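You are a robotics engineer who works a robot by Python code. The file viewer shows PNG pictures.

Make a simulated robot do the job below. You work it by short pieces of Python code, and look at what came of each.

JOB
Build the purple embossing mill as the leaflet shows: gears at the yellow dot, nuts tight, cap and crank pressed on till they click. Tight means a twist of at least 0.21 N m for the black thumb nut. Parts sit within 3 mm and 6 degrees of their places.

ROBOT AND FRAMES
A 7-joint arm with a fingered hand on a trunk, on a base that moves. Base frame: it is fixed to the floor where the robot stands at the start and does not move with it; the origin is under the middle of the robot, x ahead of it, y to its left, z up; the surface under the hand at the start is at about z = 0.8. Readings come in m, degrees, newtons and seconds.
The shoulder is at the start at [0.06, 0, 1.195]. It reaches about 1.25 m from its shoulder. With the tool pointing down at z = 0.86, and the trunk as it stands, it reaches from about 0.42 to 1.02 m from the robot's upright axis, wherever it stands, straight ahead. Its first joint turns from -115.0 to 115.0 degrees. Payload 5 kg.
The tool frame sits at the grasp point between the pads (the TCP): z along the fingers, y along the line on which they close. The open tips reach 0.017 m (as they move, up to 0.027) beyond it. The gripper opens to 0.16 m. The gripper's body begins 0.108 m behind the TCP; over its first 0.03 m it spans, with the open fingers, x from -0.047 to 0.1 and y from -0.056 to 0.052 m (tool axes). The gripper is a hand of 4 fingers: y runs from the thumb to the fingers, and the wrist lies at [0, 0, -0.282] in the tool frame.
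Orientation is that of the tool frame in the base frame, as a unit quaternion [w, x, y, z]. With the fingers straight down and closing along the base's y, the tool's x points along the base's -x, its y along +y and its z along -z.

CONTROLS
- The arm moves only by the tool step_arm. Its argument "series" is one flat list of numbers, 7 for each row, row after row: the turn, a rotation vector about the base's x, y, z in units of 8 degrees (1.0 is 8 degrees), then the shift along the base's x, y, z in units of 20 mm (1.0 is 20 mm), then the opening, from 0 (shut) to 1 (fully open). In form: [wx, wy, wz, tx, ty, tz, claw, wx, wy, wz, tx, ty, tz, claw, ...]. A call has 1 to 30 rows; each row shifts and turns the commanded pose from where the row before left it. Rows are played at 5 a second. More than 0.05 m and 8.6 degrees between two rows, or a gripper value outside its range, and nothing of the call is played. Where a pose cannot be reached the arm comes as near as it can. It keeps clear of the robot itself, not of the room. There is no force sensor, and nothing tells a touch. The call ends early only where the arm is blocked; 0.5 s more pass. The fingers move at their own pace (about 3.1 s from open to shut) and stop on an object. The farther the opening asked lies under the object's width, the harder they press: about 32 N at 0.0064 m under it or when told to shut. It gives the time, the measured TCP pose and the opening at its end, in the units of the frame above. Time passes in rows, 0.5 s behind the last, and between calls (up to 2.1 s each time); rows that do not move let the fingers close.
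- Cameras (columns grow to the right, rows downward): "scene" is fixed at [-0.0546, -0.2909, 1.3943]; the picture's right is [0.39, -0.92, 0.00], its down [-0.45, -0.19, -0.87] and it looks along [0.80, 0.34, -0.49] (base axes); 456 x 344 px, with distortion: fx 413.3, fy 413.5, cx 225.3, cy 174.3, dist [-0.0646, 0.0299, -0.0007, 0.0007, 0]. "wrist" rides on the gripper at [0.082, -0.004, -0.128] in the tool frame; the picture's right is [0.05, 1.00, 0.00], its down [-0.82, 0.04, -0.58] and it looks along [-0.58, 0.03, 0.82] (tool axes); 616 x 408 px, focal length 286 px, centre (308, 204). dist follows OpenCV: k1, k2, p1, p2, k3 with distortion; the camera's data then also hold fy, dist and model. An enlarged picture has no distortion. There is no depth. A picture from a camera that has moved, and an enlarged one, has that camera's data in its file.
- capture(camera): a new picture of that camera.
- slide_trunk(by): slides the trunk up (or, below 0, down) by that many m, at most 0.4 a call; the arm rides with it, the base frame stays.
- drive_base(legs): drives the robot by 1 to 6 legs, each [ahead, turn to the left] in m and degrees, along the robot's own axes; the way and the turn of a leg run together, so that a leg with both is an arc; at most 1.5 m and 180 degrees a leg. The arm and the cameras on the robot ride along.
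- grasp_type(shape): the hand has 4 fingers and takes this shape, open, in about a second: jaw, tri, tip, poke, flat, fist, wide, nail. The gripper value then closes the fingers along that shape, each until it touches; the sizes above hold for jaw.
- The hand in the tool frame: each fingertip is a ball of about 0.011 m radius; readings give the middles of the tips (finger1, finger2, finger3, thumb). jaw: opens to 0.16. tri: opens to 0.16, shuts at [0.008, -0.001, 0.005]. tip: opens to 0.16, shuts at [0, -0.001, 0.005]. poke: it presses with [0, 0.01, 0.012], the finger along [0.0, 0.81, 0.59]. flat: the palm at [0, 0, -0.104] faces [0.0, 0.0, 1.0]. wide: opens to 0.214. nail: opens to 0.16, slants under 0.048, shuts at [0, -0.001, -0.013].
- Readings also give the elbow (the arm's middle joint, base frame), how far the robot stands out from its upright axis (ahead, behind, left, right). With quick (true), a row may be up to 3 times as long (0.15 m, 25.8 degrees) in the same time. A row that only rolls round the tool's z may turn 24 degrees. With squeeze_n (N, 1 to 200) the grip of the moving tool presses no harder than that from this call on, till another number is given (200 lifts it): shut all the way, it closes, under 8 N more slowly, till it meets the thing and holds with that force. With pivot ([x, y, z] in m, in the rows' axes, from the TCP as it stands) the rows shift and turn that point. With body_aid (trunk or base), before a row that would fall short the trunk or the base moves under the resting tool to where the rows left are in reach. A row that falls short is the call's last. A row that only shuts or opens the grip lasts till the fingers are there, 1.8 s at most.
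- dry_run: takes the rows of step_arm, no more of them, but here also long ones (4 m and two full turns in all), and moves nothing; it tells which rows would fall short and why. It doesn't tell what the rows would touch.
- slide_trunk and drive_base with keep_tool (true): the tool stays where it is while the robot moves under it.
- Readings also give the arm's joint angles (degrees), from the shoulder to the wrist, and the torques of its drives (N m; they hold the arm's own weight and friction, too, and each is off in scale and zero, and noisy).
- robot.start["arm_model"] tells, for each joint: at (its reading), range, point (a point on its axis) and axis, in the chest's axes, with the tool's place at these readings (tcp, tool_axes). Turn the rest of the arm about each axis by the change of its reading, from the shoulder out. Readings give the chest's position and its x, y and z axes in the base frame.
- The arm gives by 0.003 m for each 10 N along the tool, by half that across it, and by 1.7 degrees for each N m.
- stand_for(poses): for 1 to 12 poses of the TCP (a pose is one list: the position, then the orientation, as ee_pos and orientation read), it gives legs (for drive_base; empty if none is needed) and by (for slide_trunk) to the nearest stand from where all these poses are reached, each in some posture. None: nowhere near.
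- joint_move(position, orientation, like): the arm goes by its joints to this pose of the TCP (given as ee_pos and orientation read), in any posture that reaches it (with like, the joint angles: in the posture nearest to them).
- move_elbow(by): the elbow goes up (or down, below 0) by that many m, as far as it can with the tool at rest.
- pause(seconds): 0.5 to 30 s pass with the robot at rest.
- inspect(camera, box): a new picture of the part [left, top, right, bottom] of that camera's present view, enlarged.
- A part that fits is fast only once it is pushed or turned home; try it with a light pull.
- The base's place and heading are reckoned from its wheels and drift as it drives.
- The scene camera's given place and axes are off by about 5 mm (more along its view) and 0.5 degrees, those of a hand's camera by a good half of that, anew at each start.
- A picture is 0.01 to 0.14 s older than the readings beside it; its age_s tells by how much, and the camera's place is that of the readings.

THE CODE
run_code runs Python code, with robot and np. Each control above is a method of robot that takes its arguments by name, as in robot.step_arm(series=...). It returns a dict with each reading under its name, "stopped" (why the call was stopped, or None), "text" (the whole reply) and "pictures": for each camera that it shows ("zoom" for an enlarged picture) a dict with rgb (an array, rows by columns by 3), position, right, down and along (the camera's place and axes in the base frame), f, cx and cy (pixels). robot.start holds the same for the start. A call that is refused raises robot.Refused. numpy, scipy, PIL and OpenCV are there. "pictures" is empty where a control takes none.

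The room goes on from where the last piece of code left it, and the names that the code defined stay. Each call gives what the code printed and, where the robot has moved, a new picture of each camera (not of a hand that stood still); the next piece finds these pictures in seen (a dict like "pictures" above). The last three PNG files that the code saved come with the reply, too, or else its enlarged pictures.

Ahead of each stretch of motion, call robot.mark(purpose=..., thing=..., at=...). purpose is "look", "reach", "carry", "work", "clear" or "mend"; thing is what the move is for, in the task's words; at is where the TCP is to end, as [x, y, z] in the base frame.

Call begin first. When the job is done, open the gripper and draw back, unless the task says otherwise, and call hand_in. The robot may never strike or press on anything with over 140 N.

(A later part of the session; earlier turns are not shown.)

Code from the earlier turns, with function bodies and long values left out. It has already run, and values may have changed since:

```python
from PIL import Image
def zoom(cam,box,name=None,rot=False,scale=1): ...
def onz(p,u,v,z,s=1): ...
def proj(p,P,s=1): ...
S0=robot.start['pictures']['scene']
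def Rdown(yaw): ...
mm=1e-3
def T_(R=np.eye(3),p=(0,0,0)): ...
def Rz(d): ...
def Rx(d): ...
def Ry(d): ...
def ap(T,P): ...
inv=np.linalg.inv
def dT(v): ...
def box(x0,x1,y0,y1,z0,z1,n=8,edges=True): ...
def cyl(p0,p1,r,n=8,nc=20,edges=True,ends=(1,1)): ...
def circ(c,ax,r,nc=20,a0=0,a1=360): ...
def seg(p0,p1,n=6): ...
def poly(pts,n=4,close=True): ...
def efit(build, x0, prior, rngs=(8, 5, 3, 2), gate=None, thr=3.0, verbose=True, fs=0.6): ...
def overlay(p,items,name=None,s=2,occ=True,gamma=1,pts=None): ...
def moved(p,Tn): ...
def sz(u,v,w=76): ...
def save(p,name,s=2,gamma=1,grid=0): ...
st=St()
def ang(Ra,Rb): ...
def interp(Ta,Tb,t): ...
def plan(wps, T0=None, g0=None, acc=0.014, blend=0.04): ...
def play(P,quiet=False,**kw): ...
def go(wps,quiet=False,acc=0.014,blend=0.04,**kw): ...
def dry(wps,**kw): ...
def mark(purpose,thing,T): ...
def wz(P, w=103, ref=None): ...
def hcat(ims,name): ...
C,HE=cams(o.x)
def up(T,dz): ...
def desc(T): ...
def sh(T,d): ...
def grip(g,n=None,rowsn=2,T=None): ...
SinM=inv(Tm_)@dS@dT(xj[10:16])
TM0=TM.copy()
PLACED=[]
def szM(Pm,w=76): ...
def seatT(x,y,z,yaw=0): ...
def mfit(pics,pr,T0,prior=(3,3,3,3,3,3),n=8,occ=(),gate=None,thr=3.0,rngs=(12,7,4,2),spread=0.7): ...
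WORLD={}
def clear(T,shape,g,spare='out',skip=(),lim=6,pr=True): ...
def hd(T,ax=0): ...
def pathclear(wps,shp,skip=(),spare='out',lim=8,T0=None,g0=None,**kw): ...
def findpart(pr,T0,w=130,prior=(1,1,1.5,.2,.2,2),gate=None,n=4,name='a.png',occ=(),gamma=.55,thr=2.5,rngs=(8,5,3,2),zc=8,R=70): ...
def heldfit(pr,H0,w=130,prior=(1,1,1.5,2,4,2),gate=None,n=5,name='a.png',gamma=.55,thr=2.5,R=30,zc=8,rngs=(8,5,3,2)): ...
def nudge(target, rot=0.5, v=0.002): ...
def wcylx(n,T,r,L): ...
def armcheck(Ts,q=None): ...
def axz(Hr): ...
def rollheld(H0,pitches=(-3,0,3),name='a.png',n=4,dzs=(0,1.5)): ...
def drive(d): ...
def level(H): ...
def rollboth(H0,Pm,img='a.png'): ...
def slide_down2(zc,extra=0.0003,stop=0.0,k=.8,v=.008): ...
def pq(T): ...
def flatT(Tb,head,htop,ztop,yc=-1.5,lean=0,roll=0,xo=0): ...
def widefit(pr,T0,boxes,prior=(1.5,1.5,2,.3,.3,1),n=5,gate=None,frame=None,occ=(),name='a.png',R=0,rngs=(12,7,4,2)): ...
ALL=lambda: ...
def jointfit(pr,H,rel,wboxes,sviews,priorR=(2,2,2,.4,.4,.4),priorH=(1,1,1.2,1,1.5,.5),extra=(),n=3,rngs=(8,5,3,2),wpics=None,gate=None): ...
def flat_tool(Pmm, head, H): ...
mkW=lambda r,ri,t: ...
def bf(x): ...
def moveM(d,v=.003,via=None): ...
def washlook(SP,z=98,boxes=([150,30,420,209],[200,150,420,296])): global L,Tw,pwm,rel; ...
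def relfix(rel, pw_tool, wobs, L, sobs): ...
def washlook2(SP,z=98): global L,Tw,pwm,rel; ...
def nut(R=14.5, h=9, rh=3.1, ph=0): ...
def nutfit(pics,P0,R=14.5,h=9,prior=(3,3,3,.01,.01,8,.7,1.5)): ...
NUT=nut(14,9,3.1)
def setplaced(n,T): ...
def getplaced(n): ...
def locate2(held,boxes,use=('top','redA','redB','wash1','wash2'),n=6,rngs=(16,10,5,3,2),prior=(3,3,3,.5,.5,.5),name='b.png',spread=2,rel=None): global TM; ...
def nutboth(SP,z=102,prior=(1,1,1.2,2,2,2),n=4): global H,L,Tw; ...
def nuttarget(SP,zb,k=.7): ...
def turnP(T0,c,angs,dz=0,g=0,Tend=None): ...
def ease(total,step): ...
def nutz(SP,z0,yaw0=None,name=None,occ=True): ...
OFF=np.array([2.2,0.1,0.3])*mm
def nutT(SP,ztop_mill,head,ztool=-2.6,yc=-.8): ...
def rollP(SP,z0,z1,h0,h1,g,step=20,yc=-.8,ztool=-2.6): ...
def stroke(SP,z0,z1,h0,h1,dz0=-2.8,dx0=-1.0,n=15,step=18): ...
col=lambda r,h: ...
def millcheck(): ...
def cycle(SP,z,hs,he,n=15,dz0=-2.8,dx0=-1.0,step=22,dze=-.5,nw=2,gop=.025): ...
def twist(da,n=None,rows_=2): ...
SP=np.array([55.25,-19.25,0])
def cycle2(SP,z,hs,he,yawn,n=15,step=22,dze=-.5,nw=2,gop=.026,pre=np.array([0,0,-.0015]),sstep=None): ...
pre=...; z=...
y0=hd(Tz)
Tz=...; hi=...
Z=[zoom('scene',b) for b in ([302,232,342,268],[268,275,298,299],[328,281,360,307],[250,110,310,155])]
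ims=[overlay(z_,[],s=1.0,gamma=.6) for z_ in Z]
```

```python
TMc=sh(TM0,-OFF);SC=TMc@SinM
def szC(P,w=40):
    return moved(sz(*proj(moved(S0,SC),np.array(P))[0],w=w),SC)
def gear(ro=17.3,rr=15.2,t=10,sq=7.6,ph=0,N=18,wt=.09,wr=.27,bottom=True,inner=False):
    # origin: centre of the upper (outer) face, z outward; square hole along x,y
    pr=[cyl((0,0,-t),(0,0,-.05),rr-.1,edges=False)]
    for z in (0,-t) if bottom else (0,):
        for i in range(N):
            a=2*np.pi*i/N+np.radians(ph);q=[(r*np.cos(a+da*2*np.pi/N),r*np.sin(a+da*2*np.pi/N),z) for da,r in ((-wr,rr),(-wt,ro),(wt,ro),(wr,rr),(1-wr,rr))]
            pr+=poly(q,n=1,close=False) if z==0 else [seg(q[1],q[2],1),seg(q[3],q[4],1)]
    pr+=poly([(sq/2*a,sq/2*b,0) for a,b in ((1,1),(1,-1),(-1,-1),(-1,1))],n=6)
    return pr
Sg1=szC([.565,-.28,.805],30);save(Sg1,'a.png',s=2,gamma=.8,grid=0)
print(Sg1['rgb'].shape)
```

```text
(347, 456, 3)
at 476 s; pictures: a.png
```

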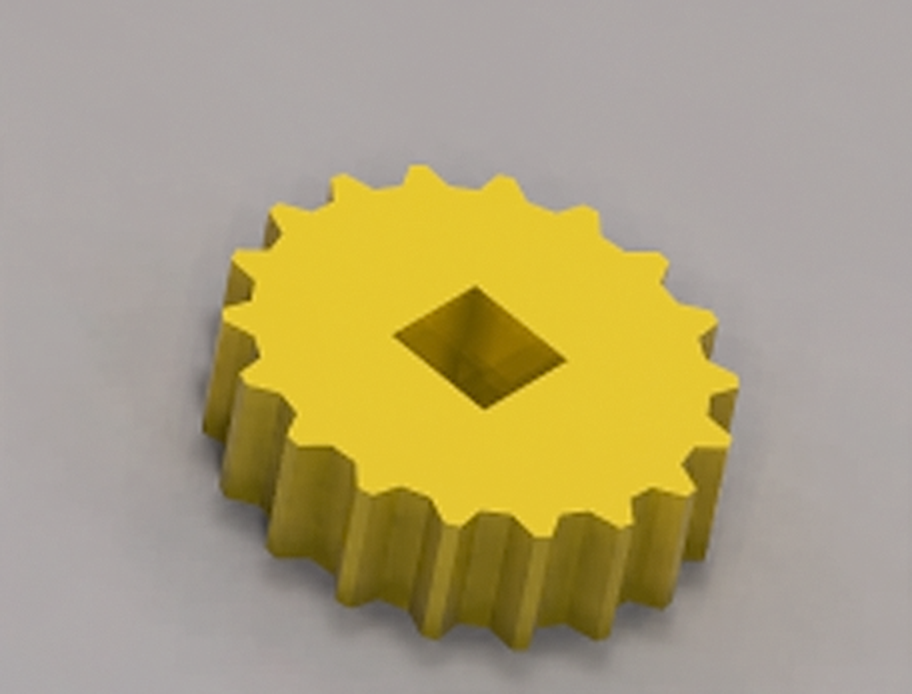

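```python
zt=.8075
hc=np.array([onz(Sg1,u,v,zt,2) for u,v in ((476,286),(567,360),(484,410),(392,335))]);c0=hc.mean(0)
print(c0*1000,[round(np.linalg.norm(hc[i]-hc[i-1])*1000,2) for i in range(4)]);yaw0=np.degrees(np.arctan2(*(hc[1]-hc[0]+hc[2]-hc[3])[[1,0]]));print(yaw0)
tips=np.array([onz(Sg1,u,v,zt,2) for u,v in ((418,164),(508,174),(592,206),(665,256),(717,318),(739,381),(731,441),(692,490),(628,525),(544,538),(452,526),(367,492),(294,441),(243,379),(222,314),(232,256),(272,208),(338,175))])
d=tips-c0;print((np.hypot(d[:,0],d[:,1])*1000).round(1));print(((np.degrees(np.arctan2(d[:,1],d[:,0]))-yaw0+10)%20-10).round(1))
ph0=np.median((np.degrees(np.arctan2(d[:,1],d[:,0]))-yaw0+10)%20-10)
T0=T_(Rz(yaw0),c0)
bf=lambda x:[(Sg1,gear(17.2+x[6],15.3+x[7],10+x[8],7.6+x[9],ph0+x[10],wt=.09+x[11]*.05,wr=.27+x[12]*.05),T0@dT(x[:6]),())]
x,sd=efit(bf,np.zeros(13),(1,1,.01,.01,.01,2,.5,.5,1,.5,2,1,1),rngs=(5,3,2),thr=2.5);print(x.round(2),sd.round(2))
GD=dict(ro=17.2+x[6],rr=15.3+x[7],t=10+x[8],sq=7.6+x[9],ph=ph0+x[10],wt=.09+x[11]*.05,wr=.27+x[12]*.05);print(GD)
GEAR=gear(**GD);Tg1=T0@dT(x[:6]);print(desc(Tg1))
overlay(Sg1,[(GEAR,Tg1)],'a.png',s=2,gamma=.8)
Image.fromarray(np.clip(Sg1['rgb'][130:215,185:295]*1.9,0,255).astype(np.uint8)).resize((880,680),Image.LANCZOS).save('b.png')
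```

```text
[ 563.9749 -281.9676  807.5   ] [np.float64(7.84), np.float64(7.73), np.float64(7.8), np.float64(7.79)]
-123.39408313407661
[16.3 16.5 16.4 16.3 16.3 16.2 16.2 16.1 16.2 16.3 16.3 16.2 16.2 16.2 16.2 16.2 16.2 16.2]
[6.3 6.1 6.6 6.4 6.  6.5 6.9 7.1 6.8 6.4 6.4 6.9 6.8 6.5 6.4 7.1 7.1 6.2]
n [96] med|r| 0.19 inl 0.85
[ 0.03 -0.04 -0.   -0.   -0.    0.12 -0.15 -0.67 -0.32  0.19 -0.23 -0.92 -0.79] [0.03 0.03 0.01 0.01 0.01 0.81 0.11 0.06 0.11 0.06 0.81 0.64 0.79]
{'ro': np.float64(17.046716626860768), 'rr': np.float64(14.632916531968057), 't': np.float64(9.682426646838934), 'sq': np.float64(7.79021593063122), 'ph': np.float64(6.2906534677440025), 'wt': np.float64(0.04401805632831926), 'wr': np.float64(0.23035818849568349)}
p [ 563.93 -281.97  807.5 ] rpy [  -0.     -0.   -123.27]
at 476 s; pictures: a.png, b.png
```

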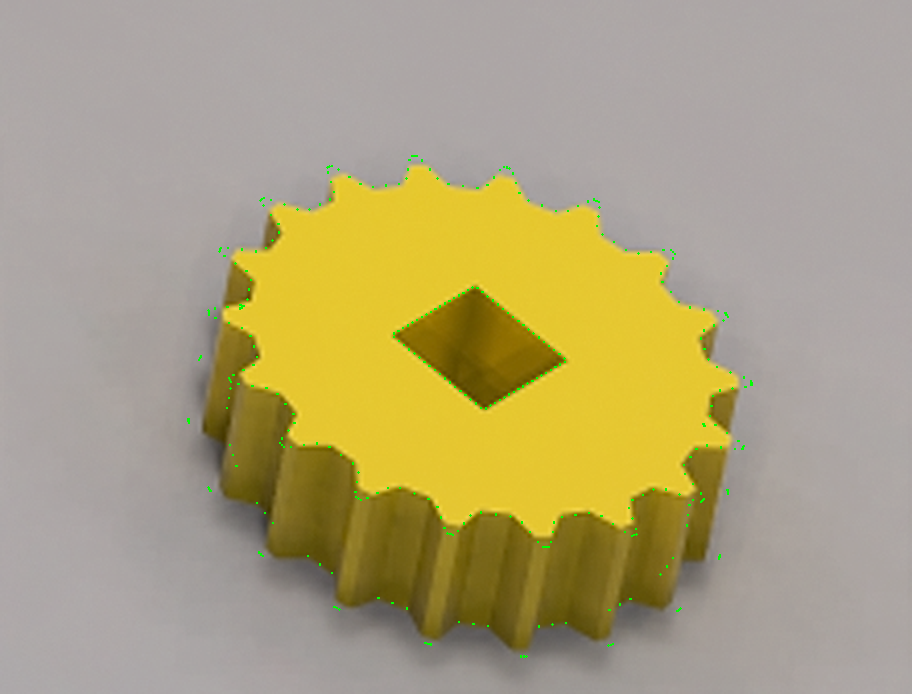

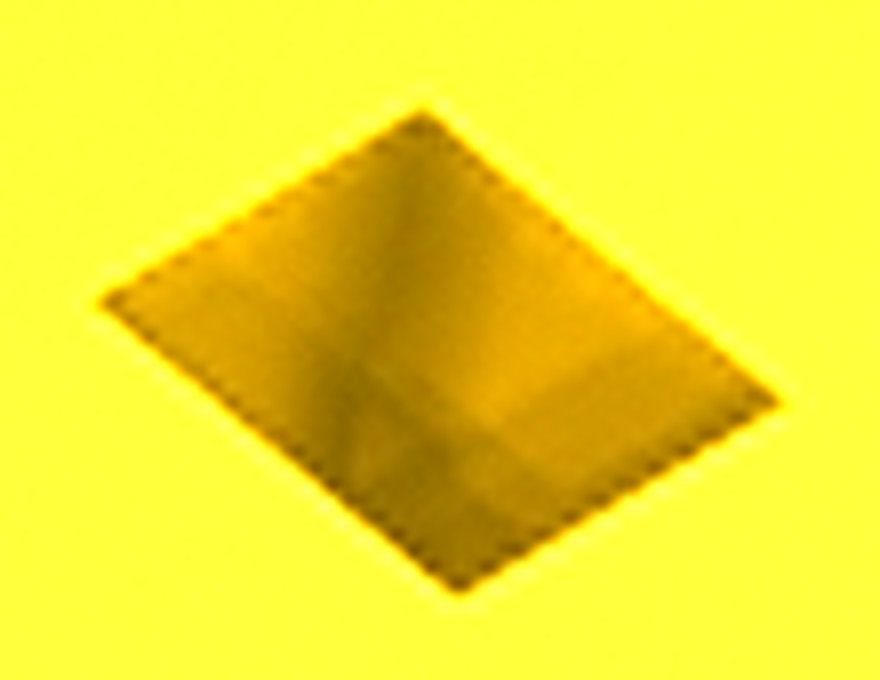

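```python
GD=dict(ro=16.25,rr=14.63,t=9.7,sq=7.8,ph=6.4,wt=.08,wr=.24);GEAR=gear(**GD)
Se=moved(sz(250,300,130),SC);save(Se,'a.png',s=2,gamma=.8)
Sc=szC([.53,-.17,.805],26);Sk=szC([.68,-.21,.805],44)
hcat([overlay(Sc,[],s=1.6,gamma=.7),overlay(Sk,[],s=1.6,gamma=.7)],'b.png')
print(WORLD['table'],WORLD['mat2'])
```

```text
('b', array([[ 0.9511,  0.309 ,  0.    ,  1.    ],
       [-0.309 ,  0.9511, -0.    ,  0.    ],
       [-0.    ,  0.    ,  1.    ,  0.757 ],
       [ 0.    ,  0.    ,  0.    ,  1.    ]]), array([0.45, 1.5 , 0.02])) ('b', array([[-0.3009,  0.9537,  0.    ,  0.8202],
       [-0.9537, -0.3009, -0.    , -0.1393],
       [-0.    ,  0.    ,  1.    ,  0.7995],
       [ 0.    ,  0.    ,  0.    ,  1.    ]]), array([0.1786, 0.0485, 0.0025]))
at 476 s; pictures: a.png, b.png
```

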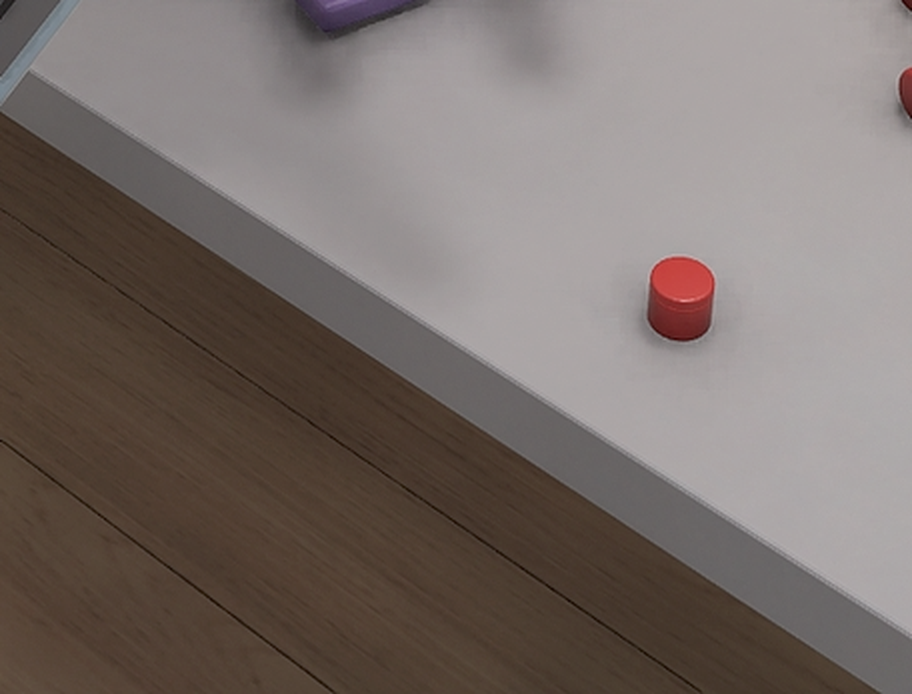

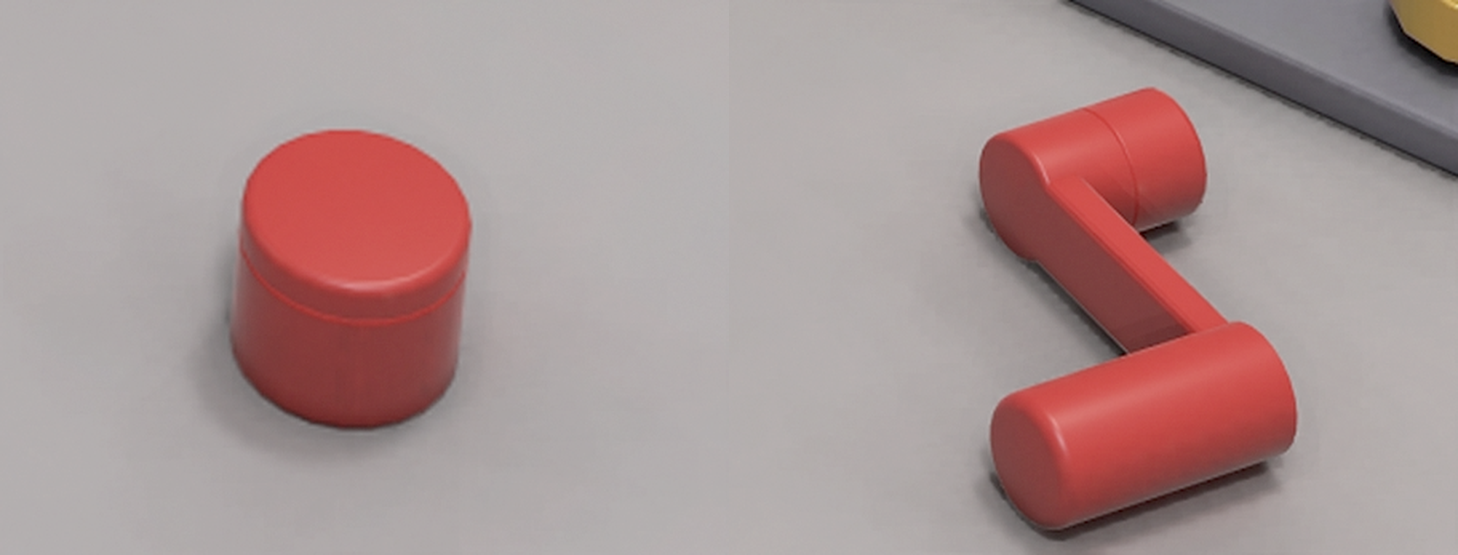

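```python
ZTAB=.7975
e0=onz(Se,33,71,ZTAB,2);e1=onz(Se,911,633,ZTAB,2);dE_=(e1-e0)/np.linalg.norm(e1-e0);nE=np.array([-dE_[1],dE_[0],0]);print(e0,e1,np.degrees(np.arctan2(dE_[1],dE_[0])))
WORLD['table']=('b',T_(Rz(np.degrees(np.arctan2(nE[1],nE[0]))),e0+nE*.45+[0,0,-.0405]),np.array([.45,1.5,.02]))
print('gear1 from edge',(Tg1[:3,3]-e0)@nE)
capm=lambda r=8.5,h=15,hs=3.2:[cyl((0,0,-h),(0,0,0),r,n=5,nc=24),circ((0,0,-hs),(0,0,1),r+.03,24)]
c0=onz(Sc,356,210,ZTAB+.015,1.6)
bf=lambda x:[(Sc,capm(8.5+x[2],15+x[3],3.2+x[4]),T_(np.eye(3),c0+np.array([x[0],x[1],x[3]])*mm),())]
x,sd=efit(bf,np.zeros(5),(2,2,1,2,1),rngs=(12,8,5,3,2),thr=2);print(x.round(2));CD=(8.5+x[2],15+x[3],3.2+x[4]);CAP=capm(*CD);Tcap=bf(x)[0][2];print(CD,desc(Tcap))
def crank(rh=8.5,lh=26,ls=12,L=45,ra=8,la=32,ta=5.5,wa=12):
    # origin: centre of the hub's mouth; z outward along the hub; arm along +x
    return [cyl((0,0,0),(0,0,lh),rh,n=6,nc=20),circ((0,0,ls),(0,0,1),rh+.03,20),box(0,L,-wa/2,wa/2,lh-ta,lh,n=8),cyl((L,0,lh-ta),(L,0,lh-ta+la),ra,n=8,nc=20)]
A=onz(Sk,1010-729,197,ZTAB+.0085,1.6);B=onz(Sk,1028-729,460,ZTAB+.008,1.6);C=onz(Sk,1172-729,150,ZTAB+.0085,1.6);print(A,B,C)
zc_=(A-C)/np.linalg.norm(A-C);xc_=(B-A)-((B-A)@zc_)*zc_;L0=np.linalg.norm(xc_)*1000;xc_/=np.linalg.norm(xc_);lh0=np.linalg.norm(A-C)*1000;la0=(B-A)@zc_*1000+5.5;print(lh0,L0,la0)
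Tk0=T_(np.stack([xc_,np.cross(zc_,xc_),zc_],1),C)
def bf(x): return [(Sk,crank(8.5+x[6],lh0+x[7],12+x[8],L0+x[9],8+x[10],la0+x[11],5.5+x[12],12+x[13]),sh(Tk0@dT(x[:6]),[0,0,x[6]*mm]),())]
x,sd=efit(bf,np.zeros(14),(2,.05,2,.3,3,.7,1,2,2,2,1,2,1.5,1.5),rngs=(14,9,5,3,2),thr=2);print(x.round(2))
KD=(8.5+x[6],lh0+x[7],12+x[8],L0+x[9],8+x[10],la0+x[11],5.5+x[12],12+x[13]);CRK=crank(*KD);Tcrk=bf(x)[0][2];print(np.round(KD,2),desc(Tcrk),Tcrk[:3,:3])
hcat([overlay(Sc,[(CAP,Tcap)],s=1.6,gamma=.7),overlay(Sk,[(CRK,Tcrk)],s=1.6,gamma=.7)],'b.png')
```

```text
[0.55   0.0462 0.7975] [ 0.4492 -0.2524  0.7975] -108.64952046880593
gear1 from edge 0.11811602669013316
n [59] med|r| 0.13 inl 0.86
[ 0.37 -0.04  0.41 -0.53 -0.64]
(np.float64(8.906434400114318), np.float64(14.471644508608087), np.float64(2.562463595002498)) p [ 529.36 -169.13  811.97] rpy [0. 0. 0.]
[ 0.6903 -0.1975  0.806 ] [ 0.6387 -0.2112  0.8055] [ 0.7093 -0.2158  0.806 ]
26.370405726120016 45.709078910700526 33.238123143230126
n [105] med|r| 0.24 inl 0.83
[ 0.48 -0.    1.33  0.09  1.51  0.04  0.45 -1.31 -0.79 -0.86  1.05  1.87  0.54  0.23]
[ 8.95 25.06 11.21 44.85  9.05 35.1   6.04 12.23] p [ 708.06 -215.18  806.44] rpy [  90.11    0.59 -132.34] [[-0.6735 -0.0083 -0.7392]
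 [-0.7391 -0.0063  0.6735]
 [-0.0102  0.9999 -0.0018]]
at 476 s; pictures: b.png
```

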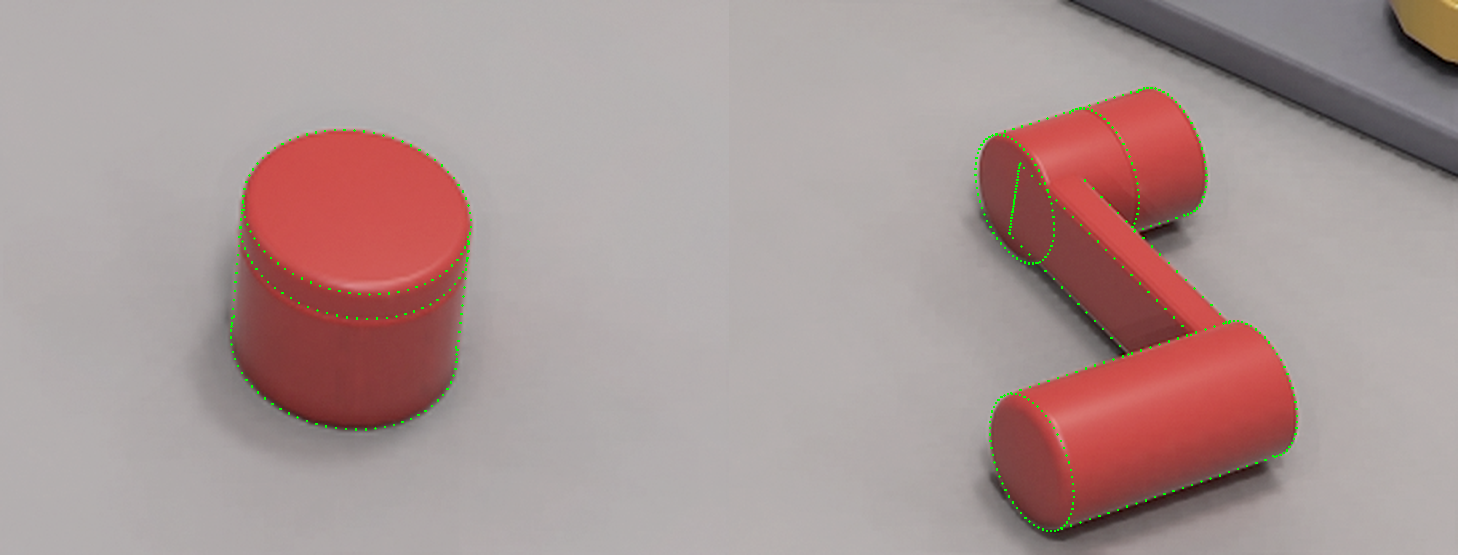

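```python
CD=(8.95,14.8,2.9);CAP=capm(*CD);KD=(8.95,25.6,11.7,44.9,9.0,35.5,6.0,12.1);CRK=crank(*KD)
WORLD['cap']=('c',sh(Tcap,[0,0,-.0145]),np.array([.009,.0075]));WORLD['gear1']=('c',sh(Tg1,[0,0,-.0098]),np.array([.0163,.0049]))
WORLD['crk1']=('c',Tcrk,np.array([.009,.013]));WORLD['crk2']=('c',Tcrk@T_(np.eye(3),[.045,0,.02]),np.array([.009,.018]));WORLD['crk3']=('b',Tcrk@T_(np.eye(3),[.0225,0,.02]),np.array([.0225,.006,.003]))
def partT(Tp,psi,lean=30,roll=0,depth=2.2,yc=-1.2,xo=0):
    # tool pose on a part whose z is its outward axis; psi = heading of tool y in the part's frame
    R=Rdown(psi)@Ry(lean)@Rx(roll);return Tp@T_(R,np.array([0,0,-depth*mm])-R@(np.array([xo,yc,1.7])*mm))
for psi in (173.1,153.1,-106.9,73.1,-6.9,-26.9):
  for roll in (0,-2,-3):
    T=partT(Tg1,psi-hd(Tg1),30,roll);print(psi,roll,round(T[2,3]*1000,1),clear(T,'nail',32,'out',skip=('gear1',),lim=8,pr=False))
def shaftT(X,Z,spin,Y=0):
    # frame of a part on a shaft: z along mill +X, x along mill Y turned by spin
    return T_(Rx(spin)@np.array([[0,0,1],[1,0,0],[0,1,0.]]),np.array([X,Y,Z])*mm)
for gam in (-10,-5,0,5):
    T=TMc@partT(shaftT(75.6,31,gam),180,30,0);print(gam,desc(T),hd(T,1),clear(T,'nail',23,'both',skip=('gear1',),lim=12,pr=False))
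```

```text
173.1 0 806.8 [(0.4, 'table', 'spare')]
173.1 -2 806.8 [(3.1, 'table', 'spare')]
173.1 -3 806.8 [(4.4, 'table', 'spare')]
153.1 0 806.8 [(-5.0, 'table', 'spare')]
153.1 -2 806.8 [(-1.2, 'table', 'spare')]
153.1 -3 806.8 [(0.6, 'table', 'spare')]
-106.9 0 806.8 [(-5.0, 'table', 'spare')]
-106.9 -2 806.8 [(-1.2, 'table', 'spare')]
-106.9 -3 806.8 [(0.6, 'table', 'spare')]
73.1 0 806.8 [(-5.0, 'table', 'spare'), (0.5, 'crk2', 'spare')]
73.1 -2 806.8 [(-1.2, 'table', 'spare'), (1.5, 'crk2', 'spare')]
73.1 -3 806.8 [(0.6, 'table', 'spare'), (2.3, 'crk2', 'spare')]
-6.9 0 806.8 [(-5.0, 'table', 'spare')]
-6.9 -2 806.8 [(-1.2, 'table', 'spare')]
-6.9 -3 806.8 [(0.6, 'table', 'spare')]
-26.9 0 806.8 [(-5.0, 'table', 'spare')]
-26.9 -2 806.8 [(-1.2, 'table', 'spare')]
-26.9 -3 806.8 [(0.6, 'table', 'spare')]
-10 p [653.66 -59.37 841.92] rpy [ 160.57   58.53 -144.3 ] 142.43486849296755 [(4.8, 'greyinshaft', 'thumb'), (10.8, 'cap', 'camera')]
-5 p [653.59 -59.31 841.83] rpy [ 170.08   59.62 -136.15] 142.43486849296755 [(4.8, 'greyinshaft', 'thumb'), (11.1, 'cap', 'camera')]
0 p [653.52 -59.26 841.73] rpy [ 180.     60.   -127.57] 142.43486849296755 [(4.8, 'greyinshaft', 'thumb'), (5.2, 'table', 'spare'), (11.5, 'cap', 'camera')]
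5 p [653.47 -59.22 841.62] rpy [-170.08   59.62 -118.98] 142.43486849296755 [(-2.9, 'table', 'spare'), (4.8, 'greyinshaft', 'thumb')]
at 476 s; pictures: none, as the robot has not moved
```

```python
Tg=partT(Tg1,153.1-hd(Tg1),30,-3.5);Th=up(Tg,.016);print(desc(Tg),desc(st.T))
Tpre=TMc@partT(shaftT(108,31,-15.6),180,30,-3.5);Tend=TMc@partT(shaftT(75.6,31,-15.6),180,30,-3.5)
T1=up(st.T,.03);T2=interp(T1,up(Tg,.07),.6);T2[2,3]=.925
w1=[(T1,.028,.025),(T2,.03,.046),(up(Tg,.06),.032,.04),(Th,.032,.02)]
pathclear(w1,'nail',blend=.025,lim=12,skip=('gear1',))
Tm=interp(up(Tg,.07),Tpre,.55);Tm[2,3]=.89
w2=[(Tg,.032,.02),(up(Tg,.05),.023,.03),(Tm,.023,.046),(Tpre,.023,.03),(Tend,.023,.02)]
pathclear(w2[1:],'nail',T0=Tg,g0=.023,blend=.025,lim=12,skip=('gear1',),spare='both')
r=dry(w1);r=dry(w1+w2)
print(clear(Tend,'nail',23,'both',skip=('gear1',),lim=14,pr=False))
armcheck([p for p,g in plan(w1)]);armcheck([p for p,g in plan(w1+w2)])
```

```text
p [ 563.35 -280.69  806.83] rpy [ 176.5  -30.  -116.9] p [649.61 -33.33 910.58] rpy [180.   0. -60.]
path clearance [(2.7, ('nutN', 'thumb'))]
path clearance [(-12.7, ('table', 'spare')), (5.4, ('greyinshaft', 'thumb')), (11.3, ('col11', 'thumb'))]
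14 rows: every row is in reach
fingertips at the last pose, as now bent (base frame): [[0.452, -0.239, 0.857], [0.548, -0.263, 0.835], [0.474, -0.192, 0.828], [0.594, -0.287, 0.834]]
31 rows: every row is in reach
fingertips at the last pose, as now bent (base frame): [[0.541, -0.012, 0.86], [0.633, -0.054, 0.855], [0.57, 0.004, 0.911], [0.674, -0.084, 0.841]]
[(5.4, 'greyinshaft', 'thumb'), (11.3, 'col11', 'thumb'), (12.4, 'yelinshaft', 'finger'), (14.0, 'base', 'thumb')]
forearm axis to leaflets mm 346 ik err 1.2 q [-19.  65. -54. 138.  85.  19. 105.]
forearm axis to leaflets mm 343 ik err 1.3 q [ 24.  63. -29. 132.  79.  85.  93.]
at 476 s; pictures: scene, wrist
```

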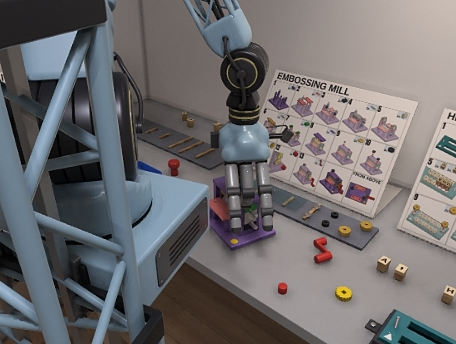

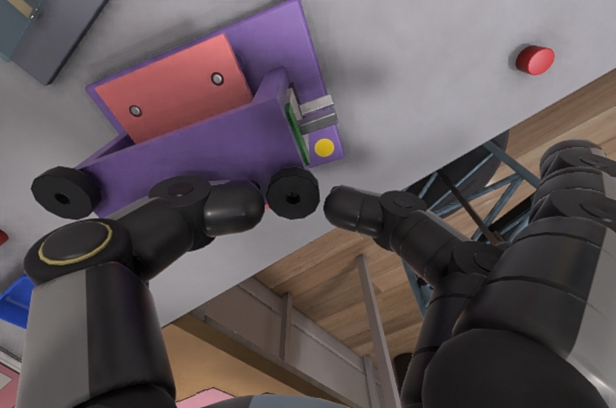

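```python
mark('reach','yellow gear',Tg)
go(w1,blend=.025,acc=.016);print(st.r['fingertips'])
Tb2=findpart(GEAR,Tg1,w=120,zc=0,R=60,prior=(1,1,2,.3,.3,1.5),gamma=.8);print(desc(inv(st.T)@Tb2))
L=szC(Tg1[:3,3]+[0,0,.01],56);overlay(L,[(GEAR,Tg1)],'b.png',s=1.6,gamma=.7)
```

```text
t 479.6 stop None pos [0.5667, -0.2788, 0.8242] err mm [3.3 1.9 1.4] deg [ 0.64  0.52 -0.16] grip 0.0301 
 q [-20.1, 66.8, -55.0, 137.4, 82.9, 20.9, 107.6] tq [2.19, -33.26, -12.58, -1.26, -0.24, -1.32, 0.37]
[[0.0298, 0.1254, -0.0143], [0.0005, 0.0264, -0.0114], [-0.0296, 0.1248, -0.0148], [-0.0001, -0.0279, -0.0146]]
 score 0.61 p [ 564.19 -279.71  806.44] rpy [   0.25   -0.36 -122.91]
p [-9.28 -1.13 13.53] rpy [-179.19  -29.82    4.92]
at 480 s; pictures: scene, wrist, a.png, b.png
```

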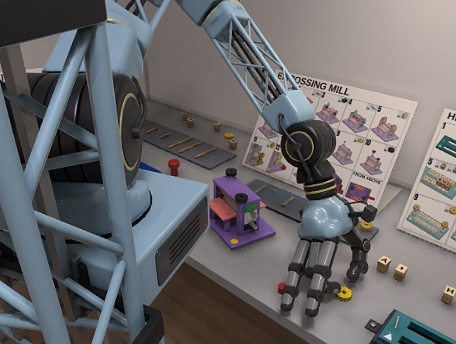

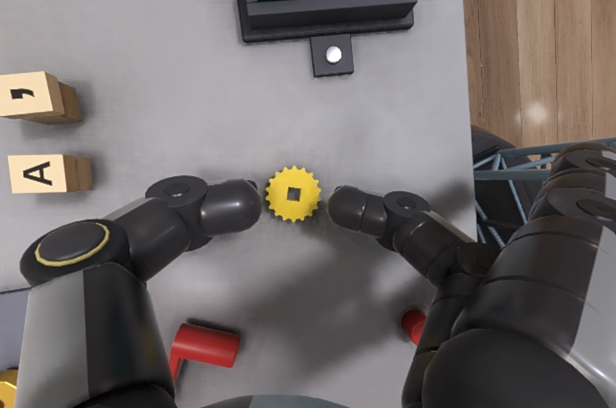

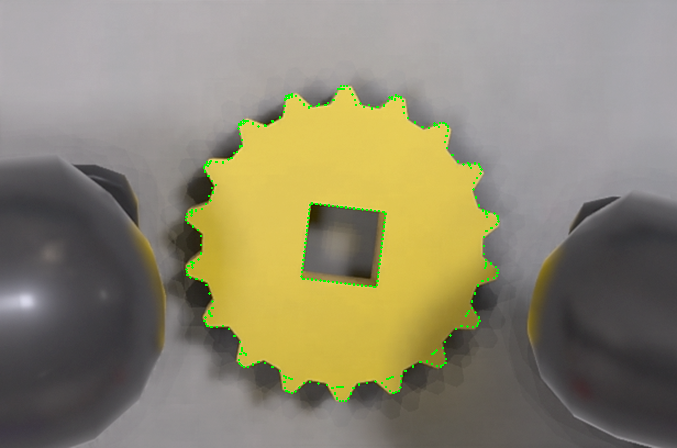

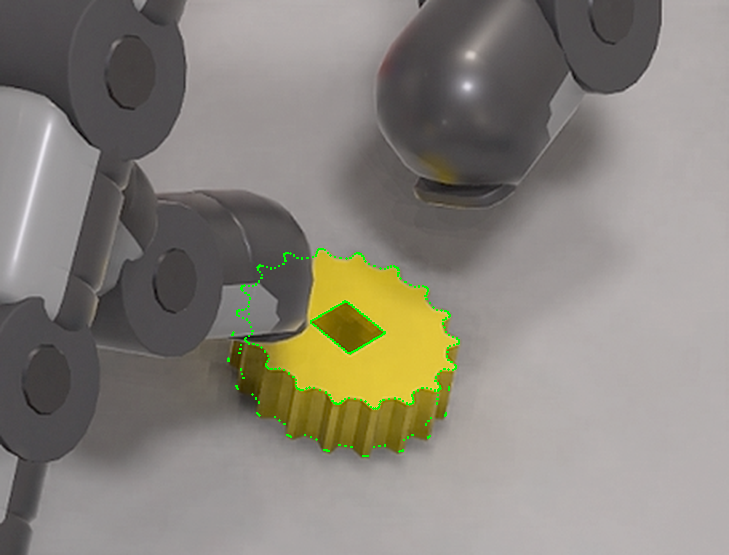

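```python
Tb=T_(Rz(hd(Tb2)),Tb2[:3,3]);Tg=partT(Tb,276.4,30,-3.3,depth=2.6);print(desc(Tg))
clear(Tg,'nail',32,'out',skip=('gear1',),lim=8)
go([(up(Tg,.007),.032,.006),(Tg,.032,.004)],blend=.002);print(st.r['fingertips'])
Hq=heldfit(GEAR,inv(Tg)@Tb,w=120,zc=0,R=30,prior=(1,1,1.5,.5,.5,1.5),n=3,gamma=.8);print(desc(inv(Tg)@Tb))
L=szC(Tg1[:3,3]+[0,0,.003],44);overlay(L,[],'b.png',s=1.8,gamma=.7)
```

```text
p [ 563.6  -278.43  805.37] rpy [ 176.7   -30.   -116.51]
   [(-0.3, 'table', 'spare')]
t 480.8 stop None pos [0.5667, -0.2773, 0.8056] err mm [3.1 1.1 0.2] deg [ 0.64  0.56 -0.19] grip 0.0301 
 q [-18.7, 67.5, -52.2, 136.8, 87.5, 19.1, 104.1] tq [1.1, -35.1, -12.83, 0.16, -0.27, -1.12, 0.07]
[[0.0298, 0.1254, -0.0143], [0.0005, 0.0264, -0.0114], [-0.0296, 0.1248, -0.0148], [-0.0001, -0.0279, -0.0146]]
 score 0.58 p [ 1.37 -0.25 -1.28] rpy [-179.7   -30.38    5.5 ]
p [ 1.3  -1.07 -0.55] rpy [-179.9   -30.16    5.49]
at 481 s; pictures: scene, wrist, a.png, b.png
```

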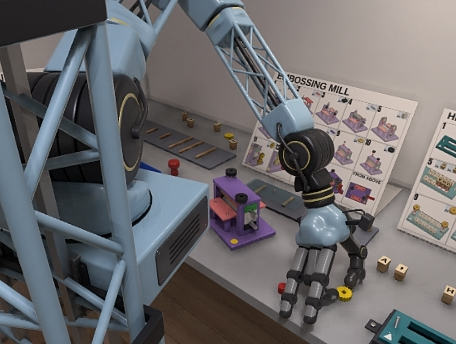

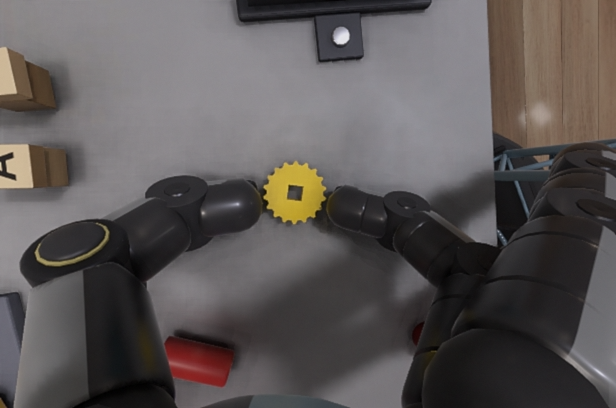

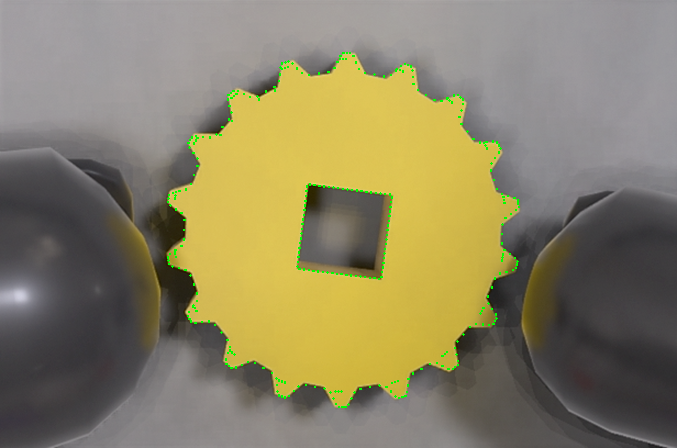

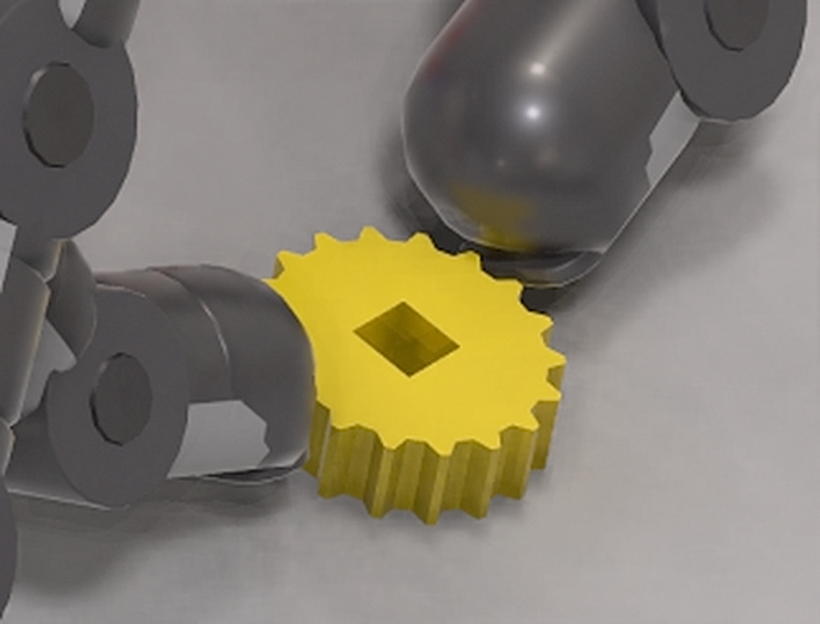

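```python
P=[(Tg,.032),(Tg,0),(Tg,0)]+plan([(up(Tg,.04),0,.010)],T0=Tg,g0=0,acc=.003)
play(P,squeeze_n=15);print(st.r['fingertips'])
H=heldfit(GEAR,Hq,w=120,zc=0,R=30,prior=(1,1,1.5,5,5,4),n=8,gamma=.8)
L=szC(st.T[:3,3],44);overlay(L,[(GEAR,st.T@H)],'b.png',s=1.8,gamma=.7)
```

```text
t 483.9 stop None pos [0.5662, -0.2771, 0.8464] err mm [2.6 1.3 1. ] deg [ 0.37  0.14 -0.06] grip 0.0196 
 q [-21.7, 64.4, -57.8, 138.8, 80.0, 21.5, 108.4] tq [1.37, -33.8, -12.7, -0.33, -0.12, -1.29, 0.18]
[[0.0303, 0.0933, 0.0034], [-0.0007, 0.02, -0.0111], [-0.0302, 0.0955, 0.004], [-0.0002, -0.0248, -0.0131]]
 score 0.66 p [ 1.49 -1.68 -1.15] rpy [179.76 -27.22   6.24]
at 484 s; pictures: scene, wrist, a.png, b.png
```

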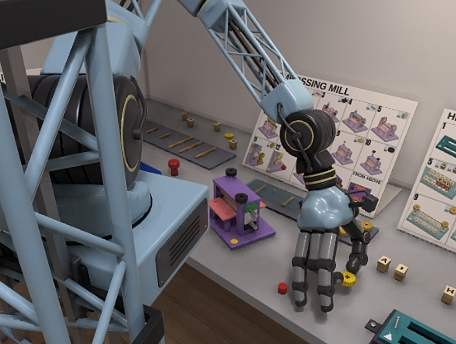

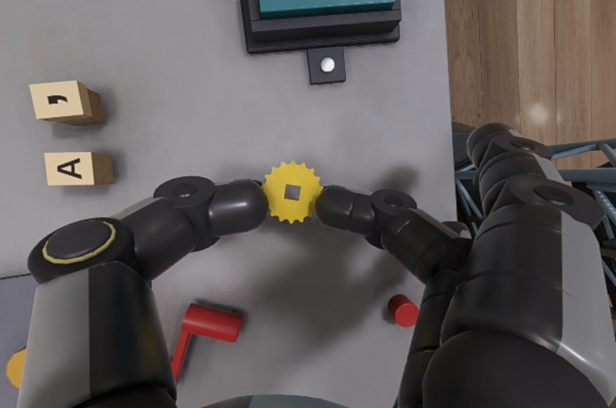

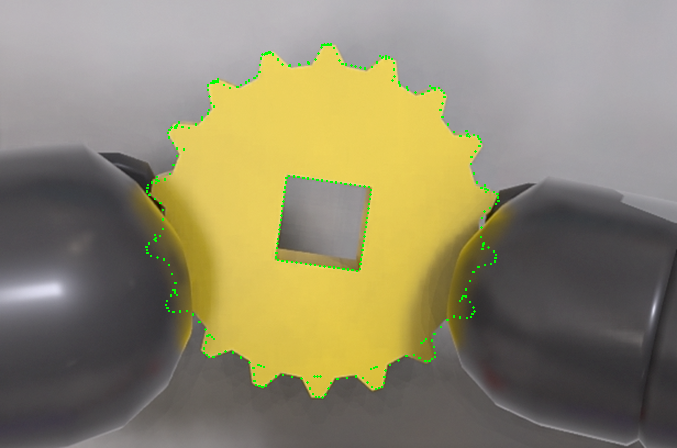

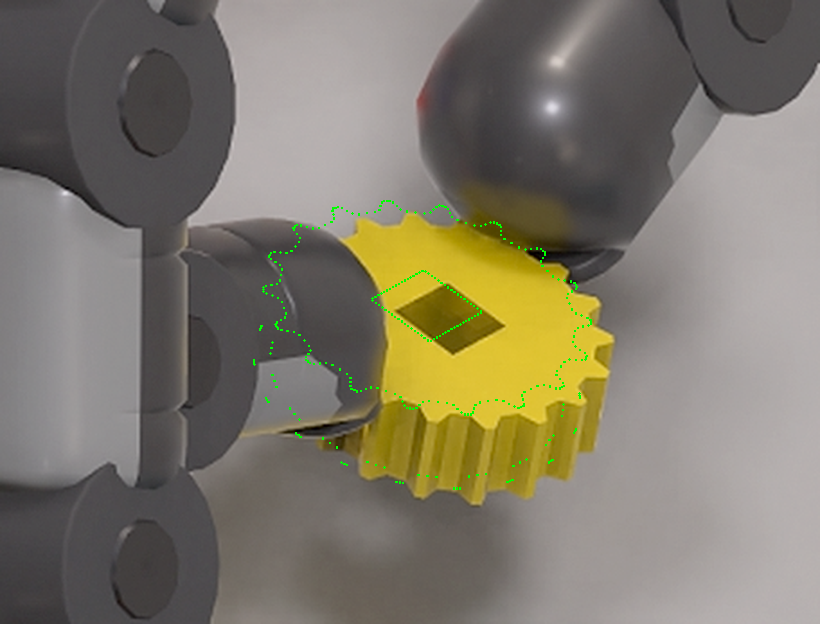

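```python
Ls=[szM((75,0,47),44)]
def sqend(sq=6.55,x0=65.6,x1=87.9): return [box(x0,x1,-sq/2,sq/2,-sq/2,sq/2,n=6)]
SQ=sqend();SH={}
for k,Z0,s0 in (('lo',31.2,-22),('hi',63.1,7)):
    T=mfit(Ls,SQ,seatT(0,0,Z0)@T_(Rx(s0)),(.7,.5,.3,5,.01,.01),n=6,thr=2.5,rngs=(8,5,3,2));SH[k]=T
print(desc(getplaced('grey')),desc(getplaced('yellow')))
overlay(Ls[0],[(SQ,SH['lo']),(SQ,SH['hi'])],'a.png',s=2,gamma=.6)
def spinof(T): return float(np.degrees(np.arctan2(T[2,1],T[1,1])))
PR=GEAR;WORLD.pop('gear1');TM=TMc.copy()
def gearseat(X,k,H,gam0):
    c=[shaftT(X,SH[k][2,3]*1000,spinof(SH[k])+90*i,SH[k][1,3]*1000) for i in range(4)]
    ref=partT(shaftT(X,31,gam0),180,30,0)
    return min(c,key=lambda S:ang((S@inv(H))[:3,:3],ref[:3,:3]))
SEAT=gearseat(75.6,'lo',H,-12);Tend=TM@SEAT@inv(H);print(desc(Tend),desc(TMc@partT(shaftT(75.6,31,-15.6),180,30,-3.5)))
clear(Tend,'nail',20,'both',lim=14)
Tpre=TM@sh(SEAT,[.030,0,0])@inv(H);Tp2=TM@sh(SEAT,[.055,0,.012])@inv(H);Tm=interp(st.T,Tpre,.5);Tm[2,3]=.89
wps=[(Tm,0,.04),(Tp2,0,.04),(Tpre,0,.012)]
pathclear(wps,'nail',g0=.02,blend=.025,lim=14,spare='both');r=dry(wps)
```

```text
score 0.62 p [ 0.18  1.24 31.46] rpy [-21.81   0.01  -0.  ]
 score 0.57 p [ 0.08  0.98 63.12] rpy [ 5.3 -0.   0. ]
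p [-1.32  0.96 31.73] rpy [-21.56   0.77   0.68] p [-0.09  0.17 63.18] rpy [7.44 0.03 0.39]
p [654.84 -59.15 842.6 ] rpy [ 146.74   59.36 -154.29] p [653.79 -59.55 842.02] rpy [ 147.32   56.52 -152.54]
   [(4.4, 'greyinshaft', 'thumb'), (7.9, 'table', 'camera'), (10.0, 'cap', 'camera'), (10.9, 'col11', 'thumb'), (11.8, 'yelinshaft', 'finger')]
path clearance [(7.9, ('table', 'camera')), (12.5, ('cap', 'camera'))]
18 rows: every row is in reach
fingertips at the last pose, as now bent (base frame): [[0.554, -0.034, 0.842], [0.62, -0.08, 0.853], [0.58, -0.021, 0.894], [0.655, -0.106, 0.841]]
at 484 s; pictures: scene, wrist, a.png
```

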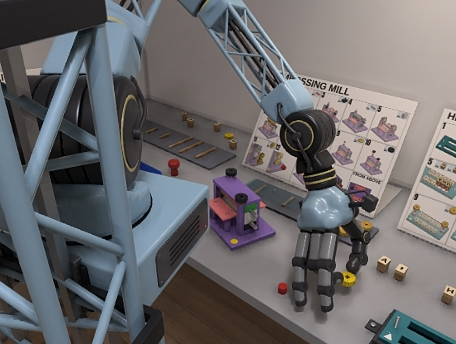

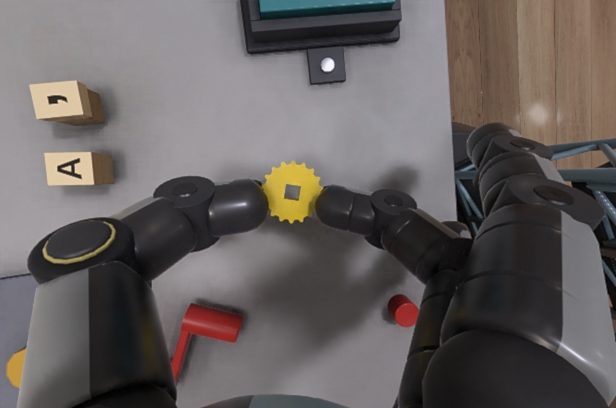

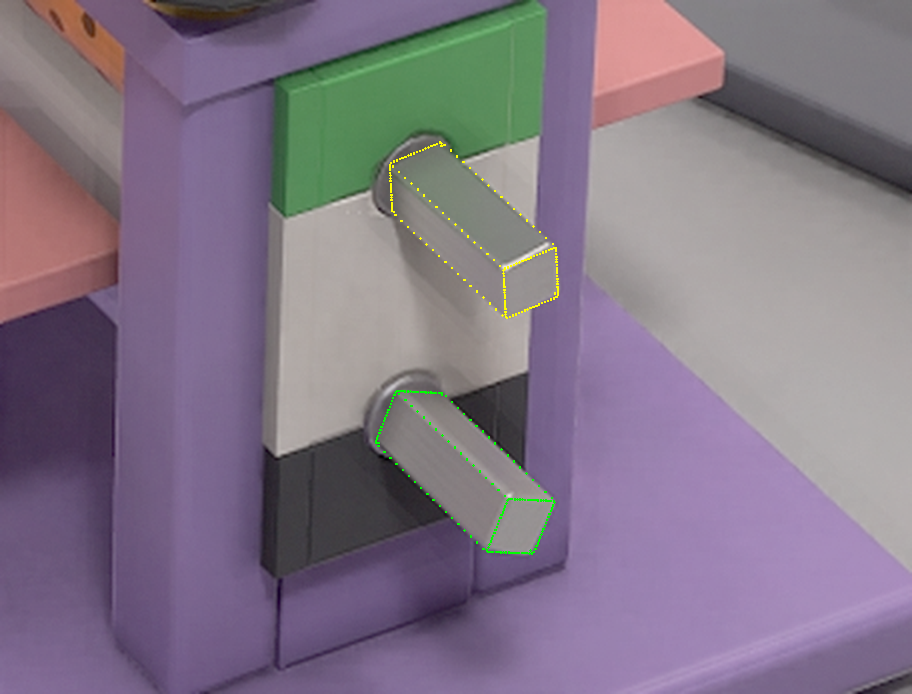

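```python
mark('carry','yellow gear',Tend)
go(wps,blend=.025,acc=.01);print(st.r['fingertips'])
H=heldfit(GEAR,H,w=120,zc=0,R=20,prior=(1,1,1.5,4,4,3),n=5,gamma=.8,name=None)
rel=locate2((GEAR,H),([190,60,420,212],[230,130,370,223]),use=('top','white2','green1','black2','black1','grey','yellow','redA','redB'),n=3,rngs=(14,8,4,2),spread=1.5);print('PART',desc(inv(SEAT)@rel@H))
Z=moved(wz(ap(H,[0,0,0]),50,moved(st.w,HE)),rel@HE);L=szM((85,0,40),56)
hcat([overlay(Z,[(GEAR,rel@H),(SQ,SH['lo'])],s=1,gamma=.7,occ=False),overlay(L,[(GEAR,rel@H),(SQ,SH['lo'])],s=1.4,gamma=.6)],'a.png')
```

```text
t 488.0 stop None pos [0.6412, -0.0816, 0.8428] err mm [4.6 1.3 0.2] deg [ 0.6  -0.23  0.46] grip 0.0196 
 q [27.4, 64.8, -29.3, 129.7, 76.6, 88.1, 90.5] tq [0.65, -39.09, -7.68, -0.29, -0.54, 1.57, 0.2]
[[0.0298, 0.0936, 0.0046], [-0.0007, 0.02, -0.0111], [-0.0302, 0.0955, 0.004], [-0.0002, -0.0248, -0.0131]]
 score 0.67 p [ 1.82 -1.59 -1.43] rpy [-179.86  -26.9     6.64]
 locate2 0.68 dev [ 2.72 -2.84  1.72] [-0.91 -0.27 -0.18] sd [0.08 0.09 0.16]
PART p [ 3.1   3.09 29.96] rpy [-0.35 -0.16 -0.61]
at 488 s; pictures: scene, wrist, b.png, a.png
```

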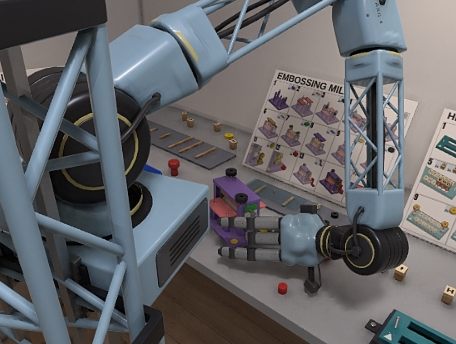

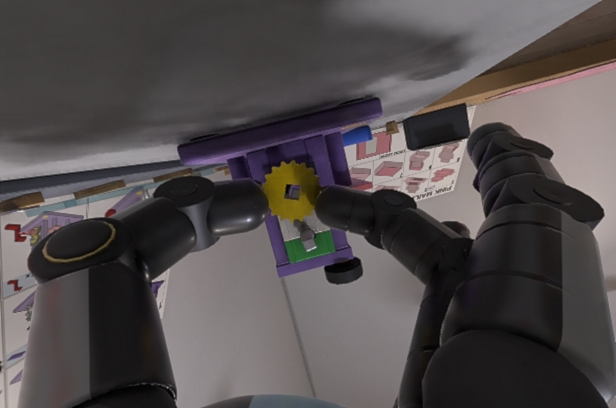

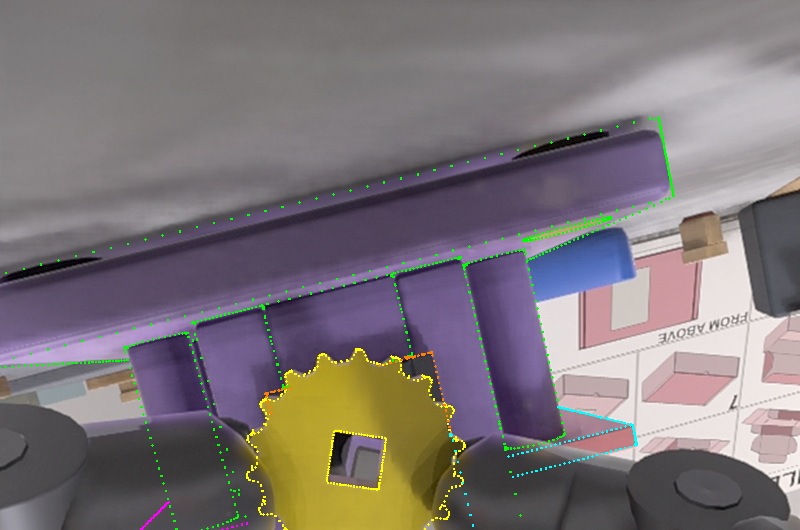

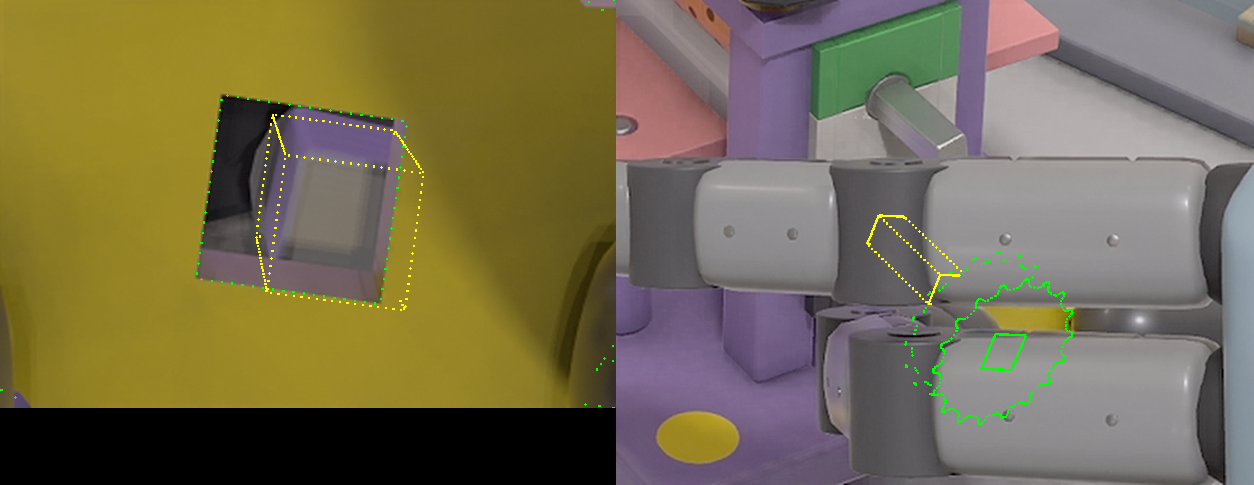

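```python
def tipfit(k,w=50):
    # pose of the square tip, seen through the gear's hole, in the mill frame
    rel=st.rel;Z=moved(wz(ap(H,[0,0,0]),w,moved(st.w,HE)),rel@HE);st.Z=Z
    G=rel@H;hole=poly([(3.9*a,3.9*b,-9.7) for a,b in ((1,1),(1,-1),(-1,-1),(-1,1))],n=8)
    im=overlay(Z,[(GEAR,G),(poly([(87.9,3.27*a,3.27*b) for a,b in ((1,1),(1,-1),(-1,-1),(-1,1))],n=8),SH[k]),(hole,G)],s=2,gamma=.55,occ=False)
    u=proj(Z,G[:3,3],2)[0];im2=overlay(Z,[],s=2,gamma=.55);bx=(int(u[0]-300),int(u[1]-300),int(u[0]+300),int(u[1]+300));st.bx=bx
    hcat([im.crop(bx),im2.crop(bx)],'a.png')
Tn=nudge(sh(SEAT,[.025,0,0]),rot=.7)
go([(Tn,0,.003)])
H=heldfit(GEAR,H,w=120,zc=0,R=0,prior=(1,1,1.5,3,3,2),n=2,gamma=.8,name=None)
USE=('top','white2','green1','black2','black1','grey','yellow','redA','redB');BG=([190,60,420,212],[230,130,370,223])
rel=locate2((GEAR,H),BG,use=USE,n=2,rngs=(10,5,3,2),spread=1,name=None);print('PART',desc(inv(SEAT)@rel@H));tipfit('lo')
```

```text
t 488.9 stop None pos [0.642, -0.0761, 0.8481] err mm [3.7 1.8 1.5] deg [ 0.24 -0.05  0.59] grip 0.0196 
 q [26.8, 63.9, -29.3, 130.9, 77.0, 87.6, 90.1] tq [0.61, -38.6, -6.95, -0.03, -0.59, 1.51, 0.24]
 score 0.69 p [ 1.77 -1.63 -1.32] rpy [178.64 -26.23   6.52]
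 locate2 0.73 dev [ 0.01  1.34 -1.39] [-0.02  0.23 -0.25] sd [0.09 0.08 0.15]
PART p [-0.5  -1.28 26.19] rpy [-1.76 -0.94  0.15]
at 489 s; pictures: scene, wrist, a.png
```

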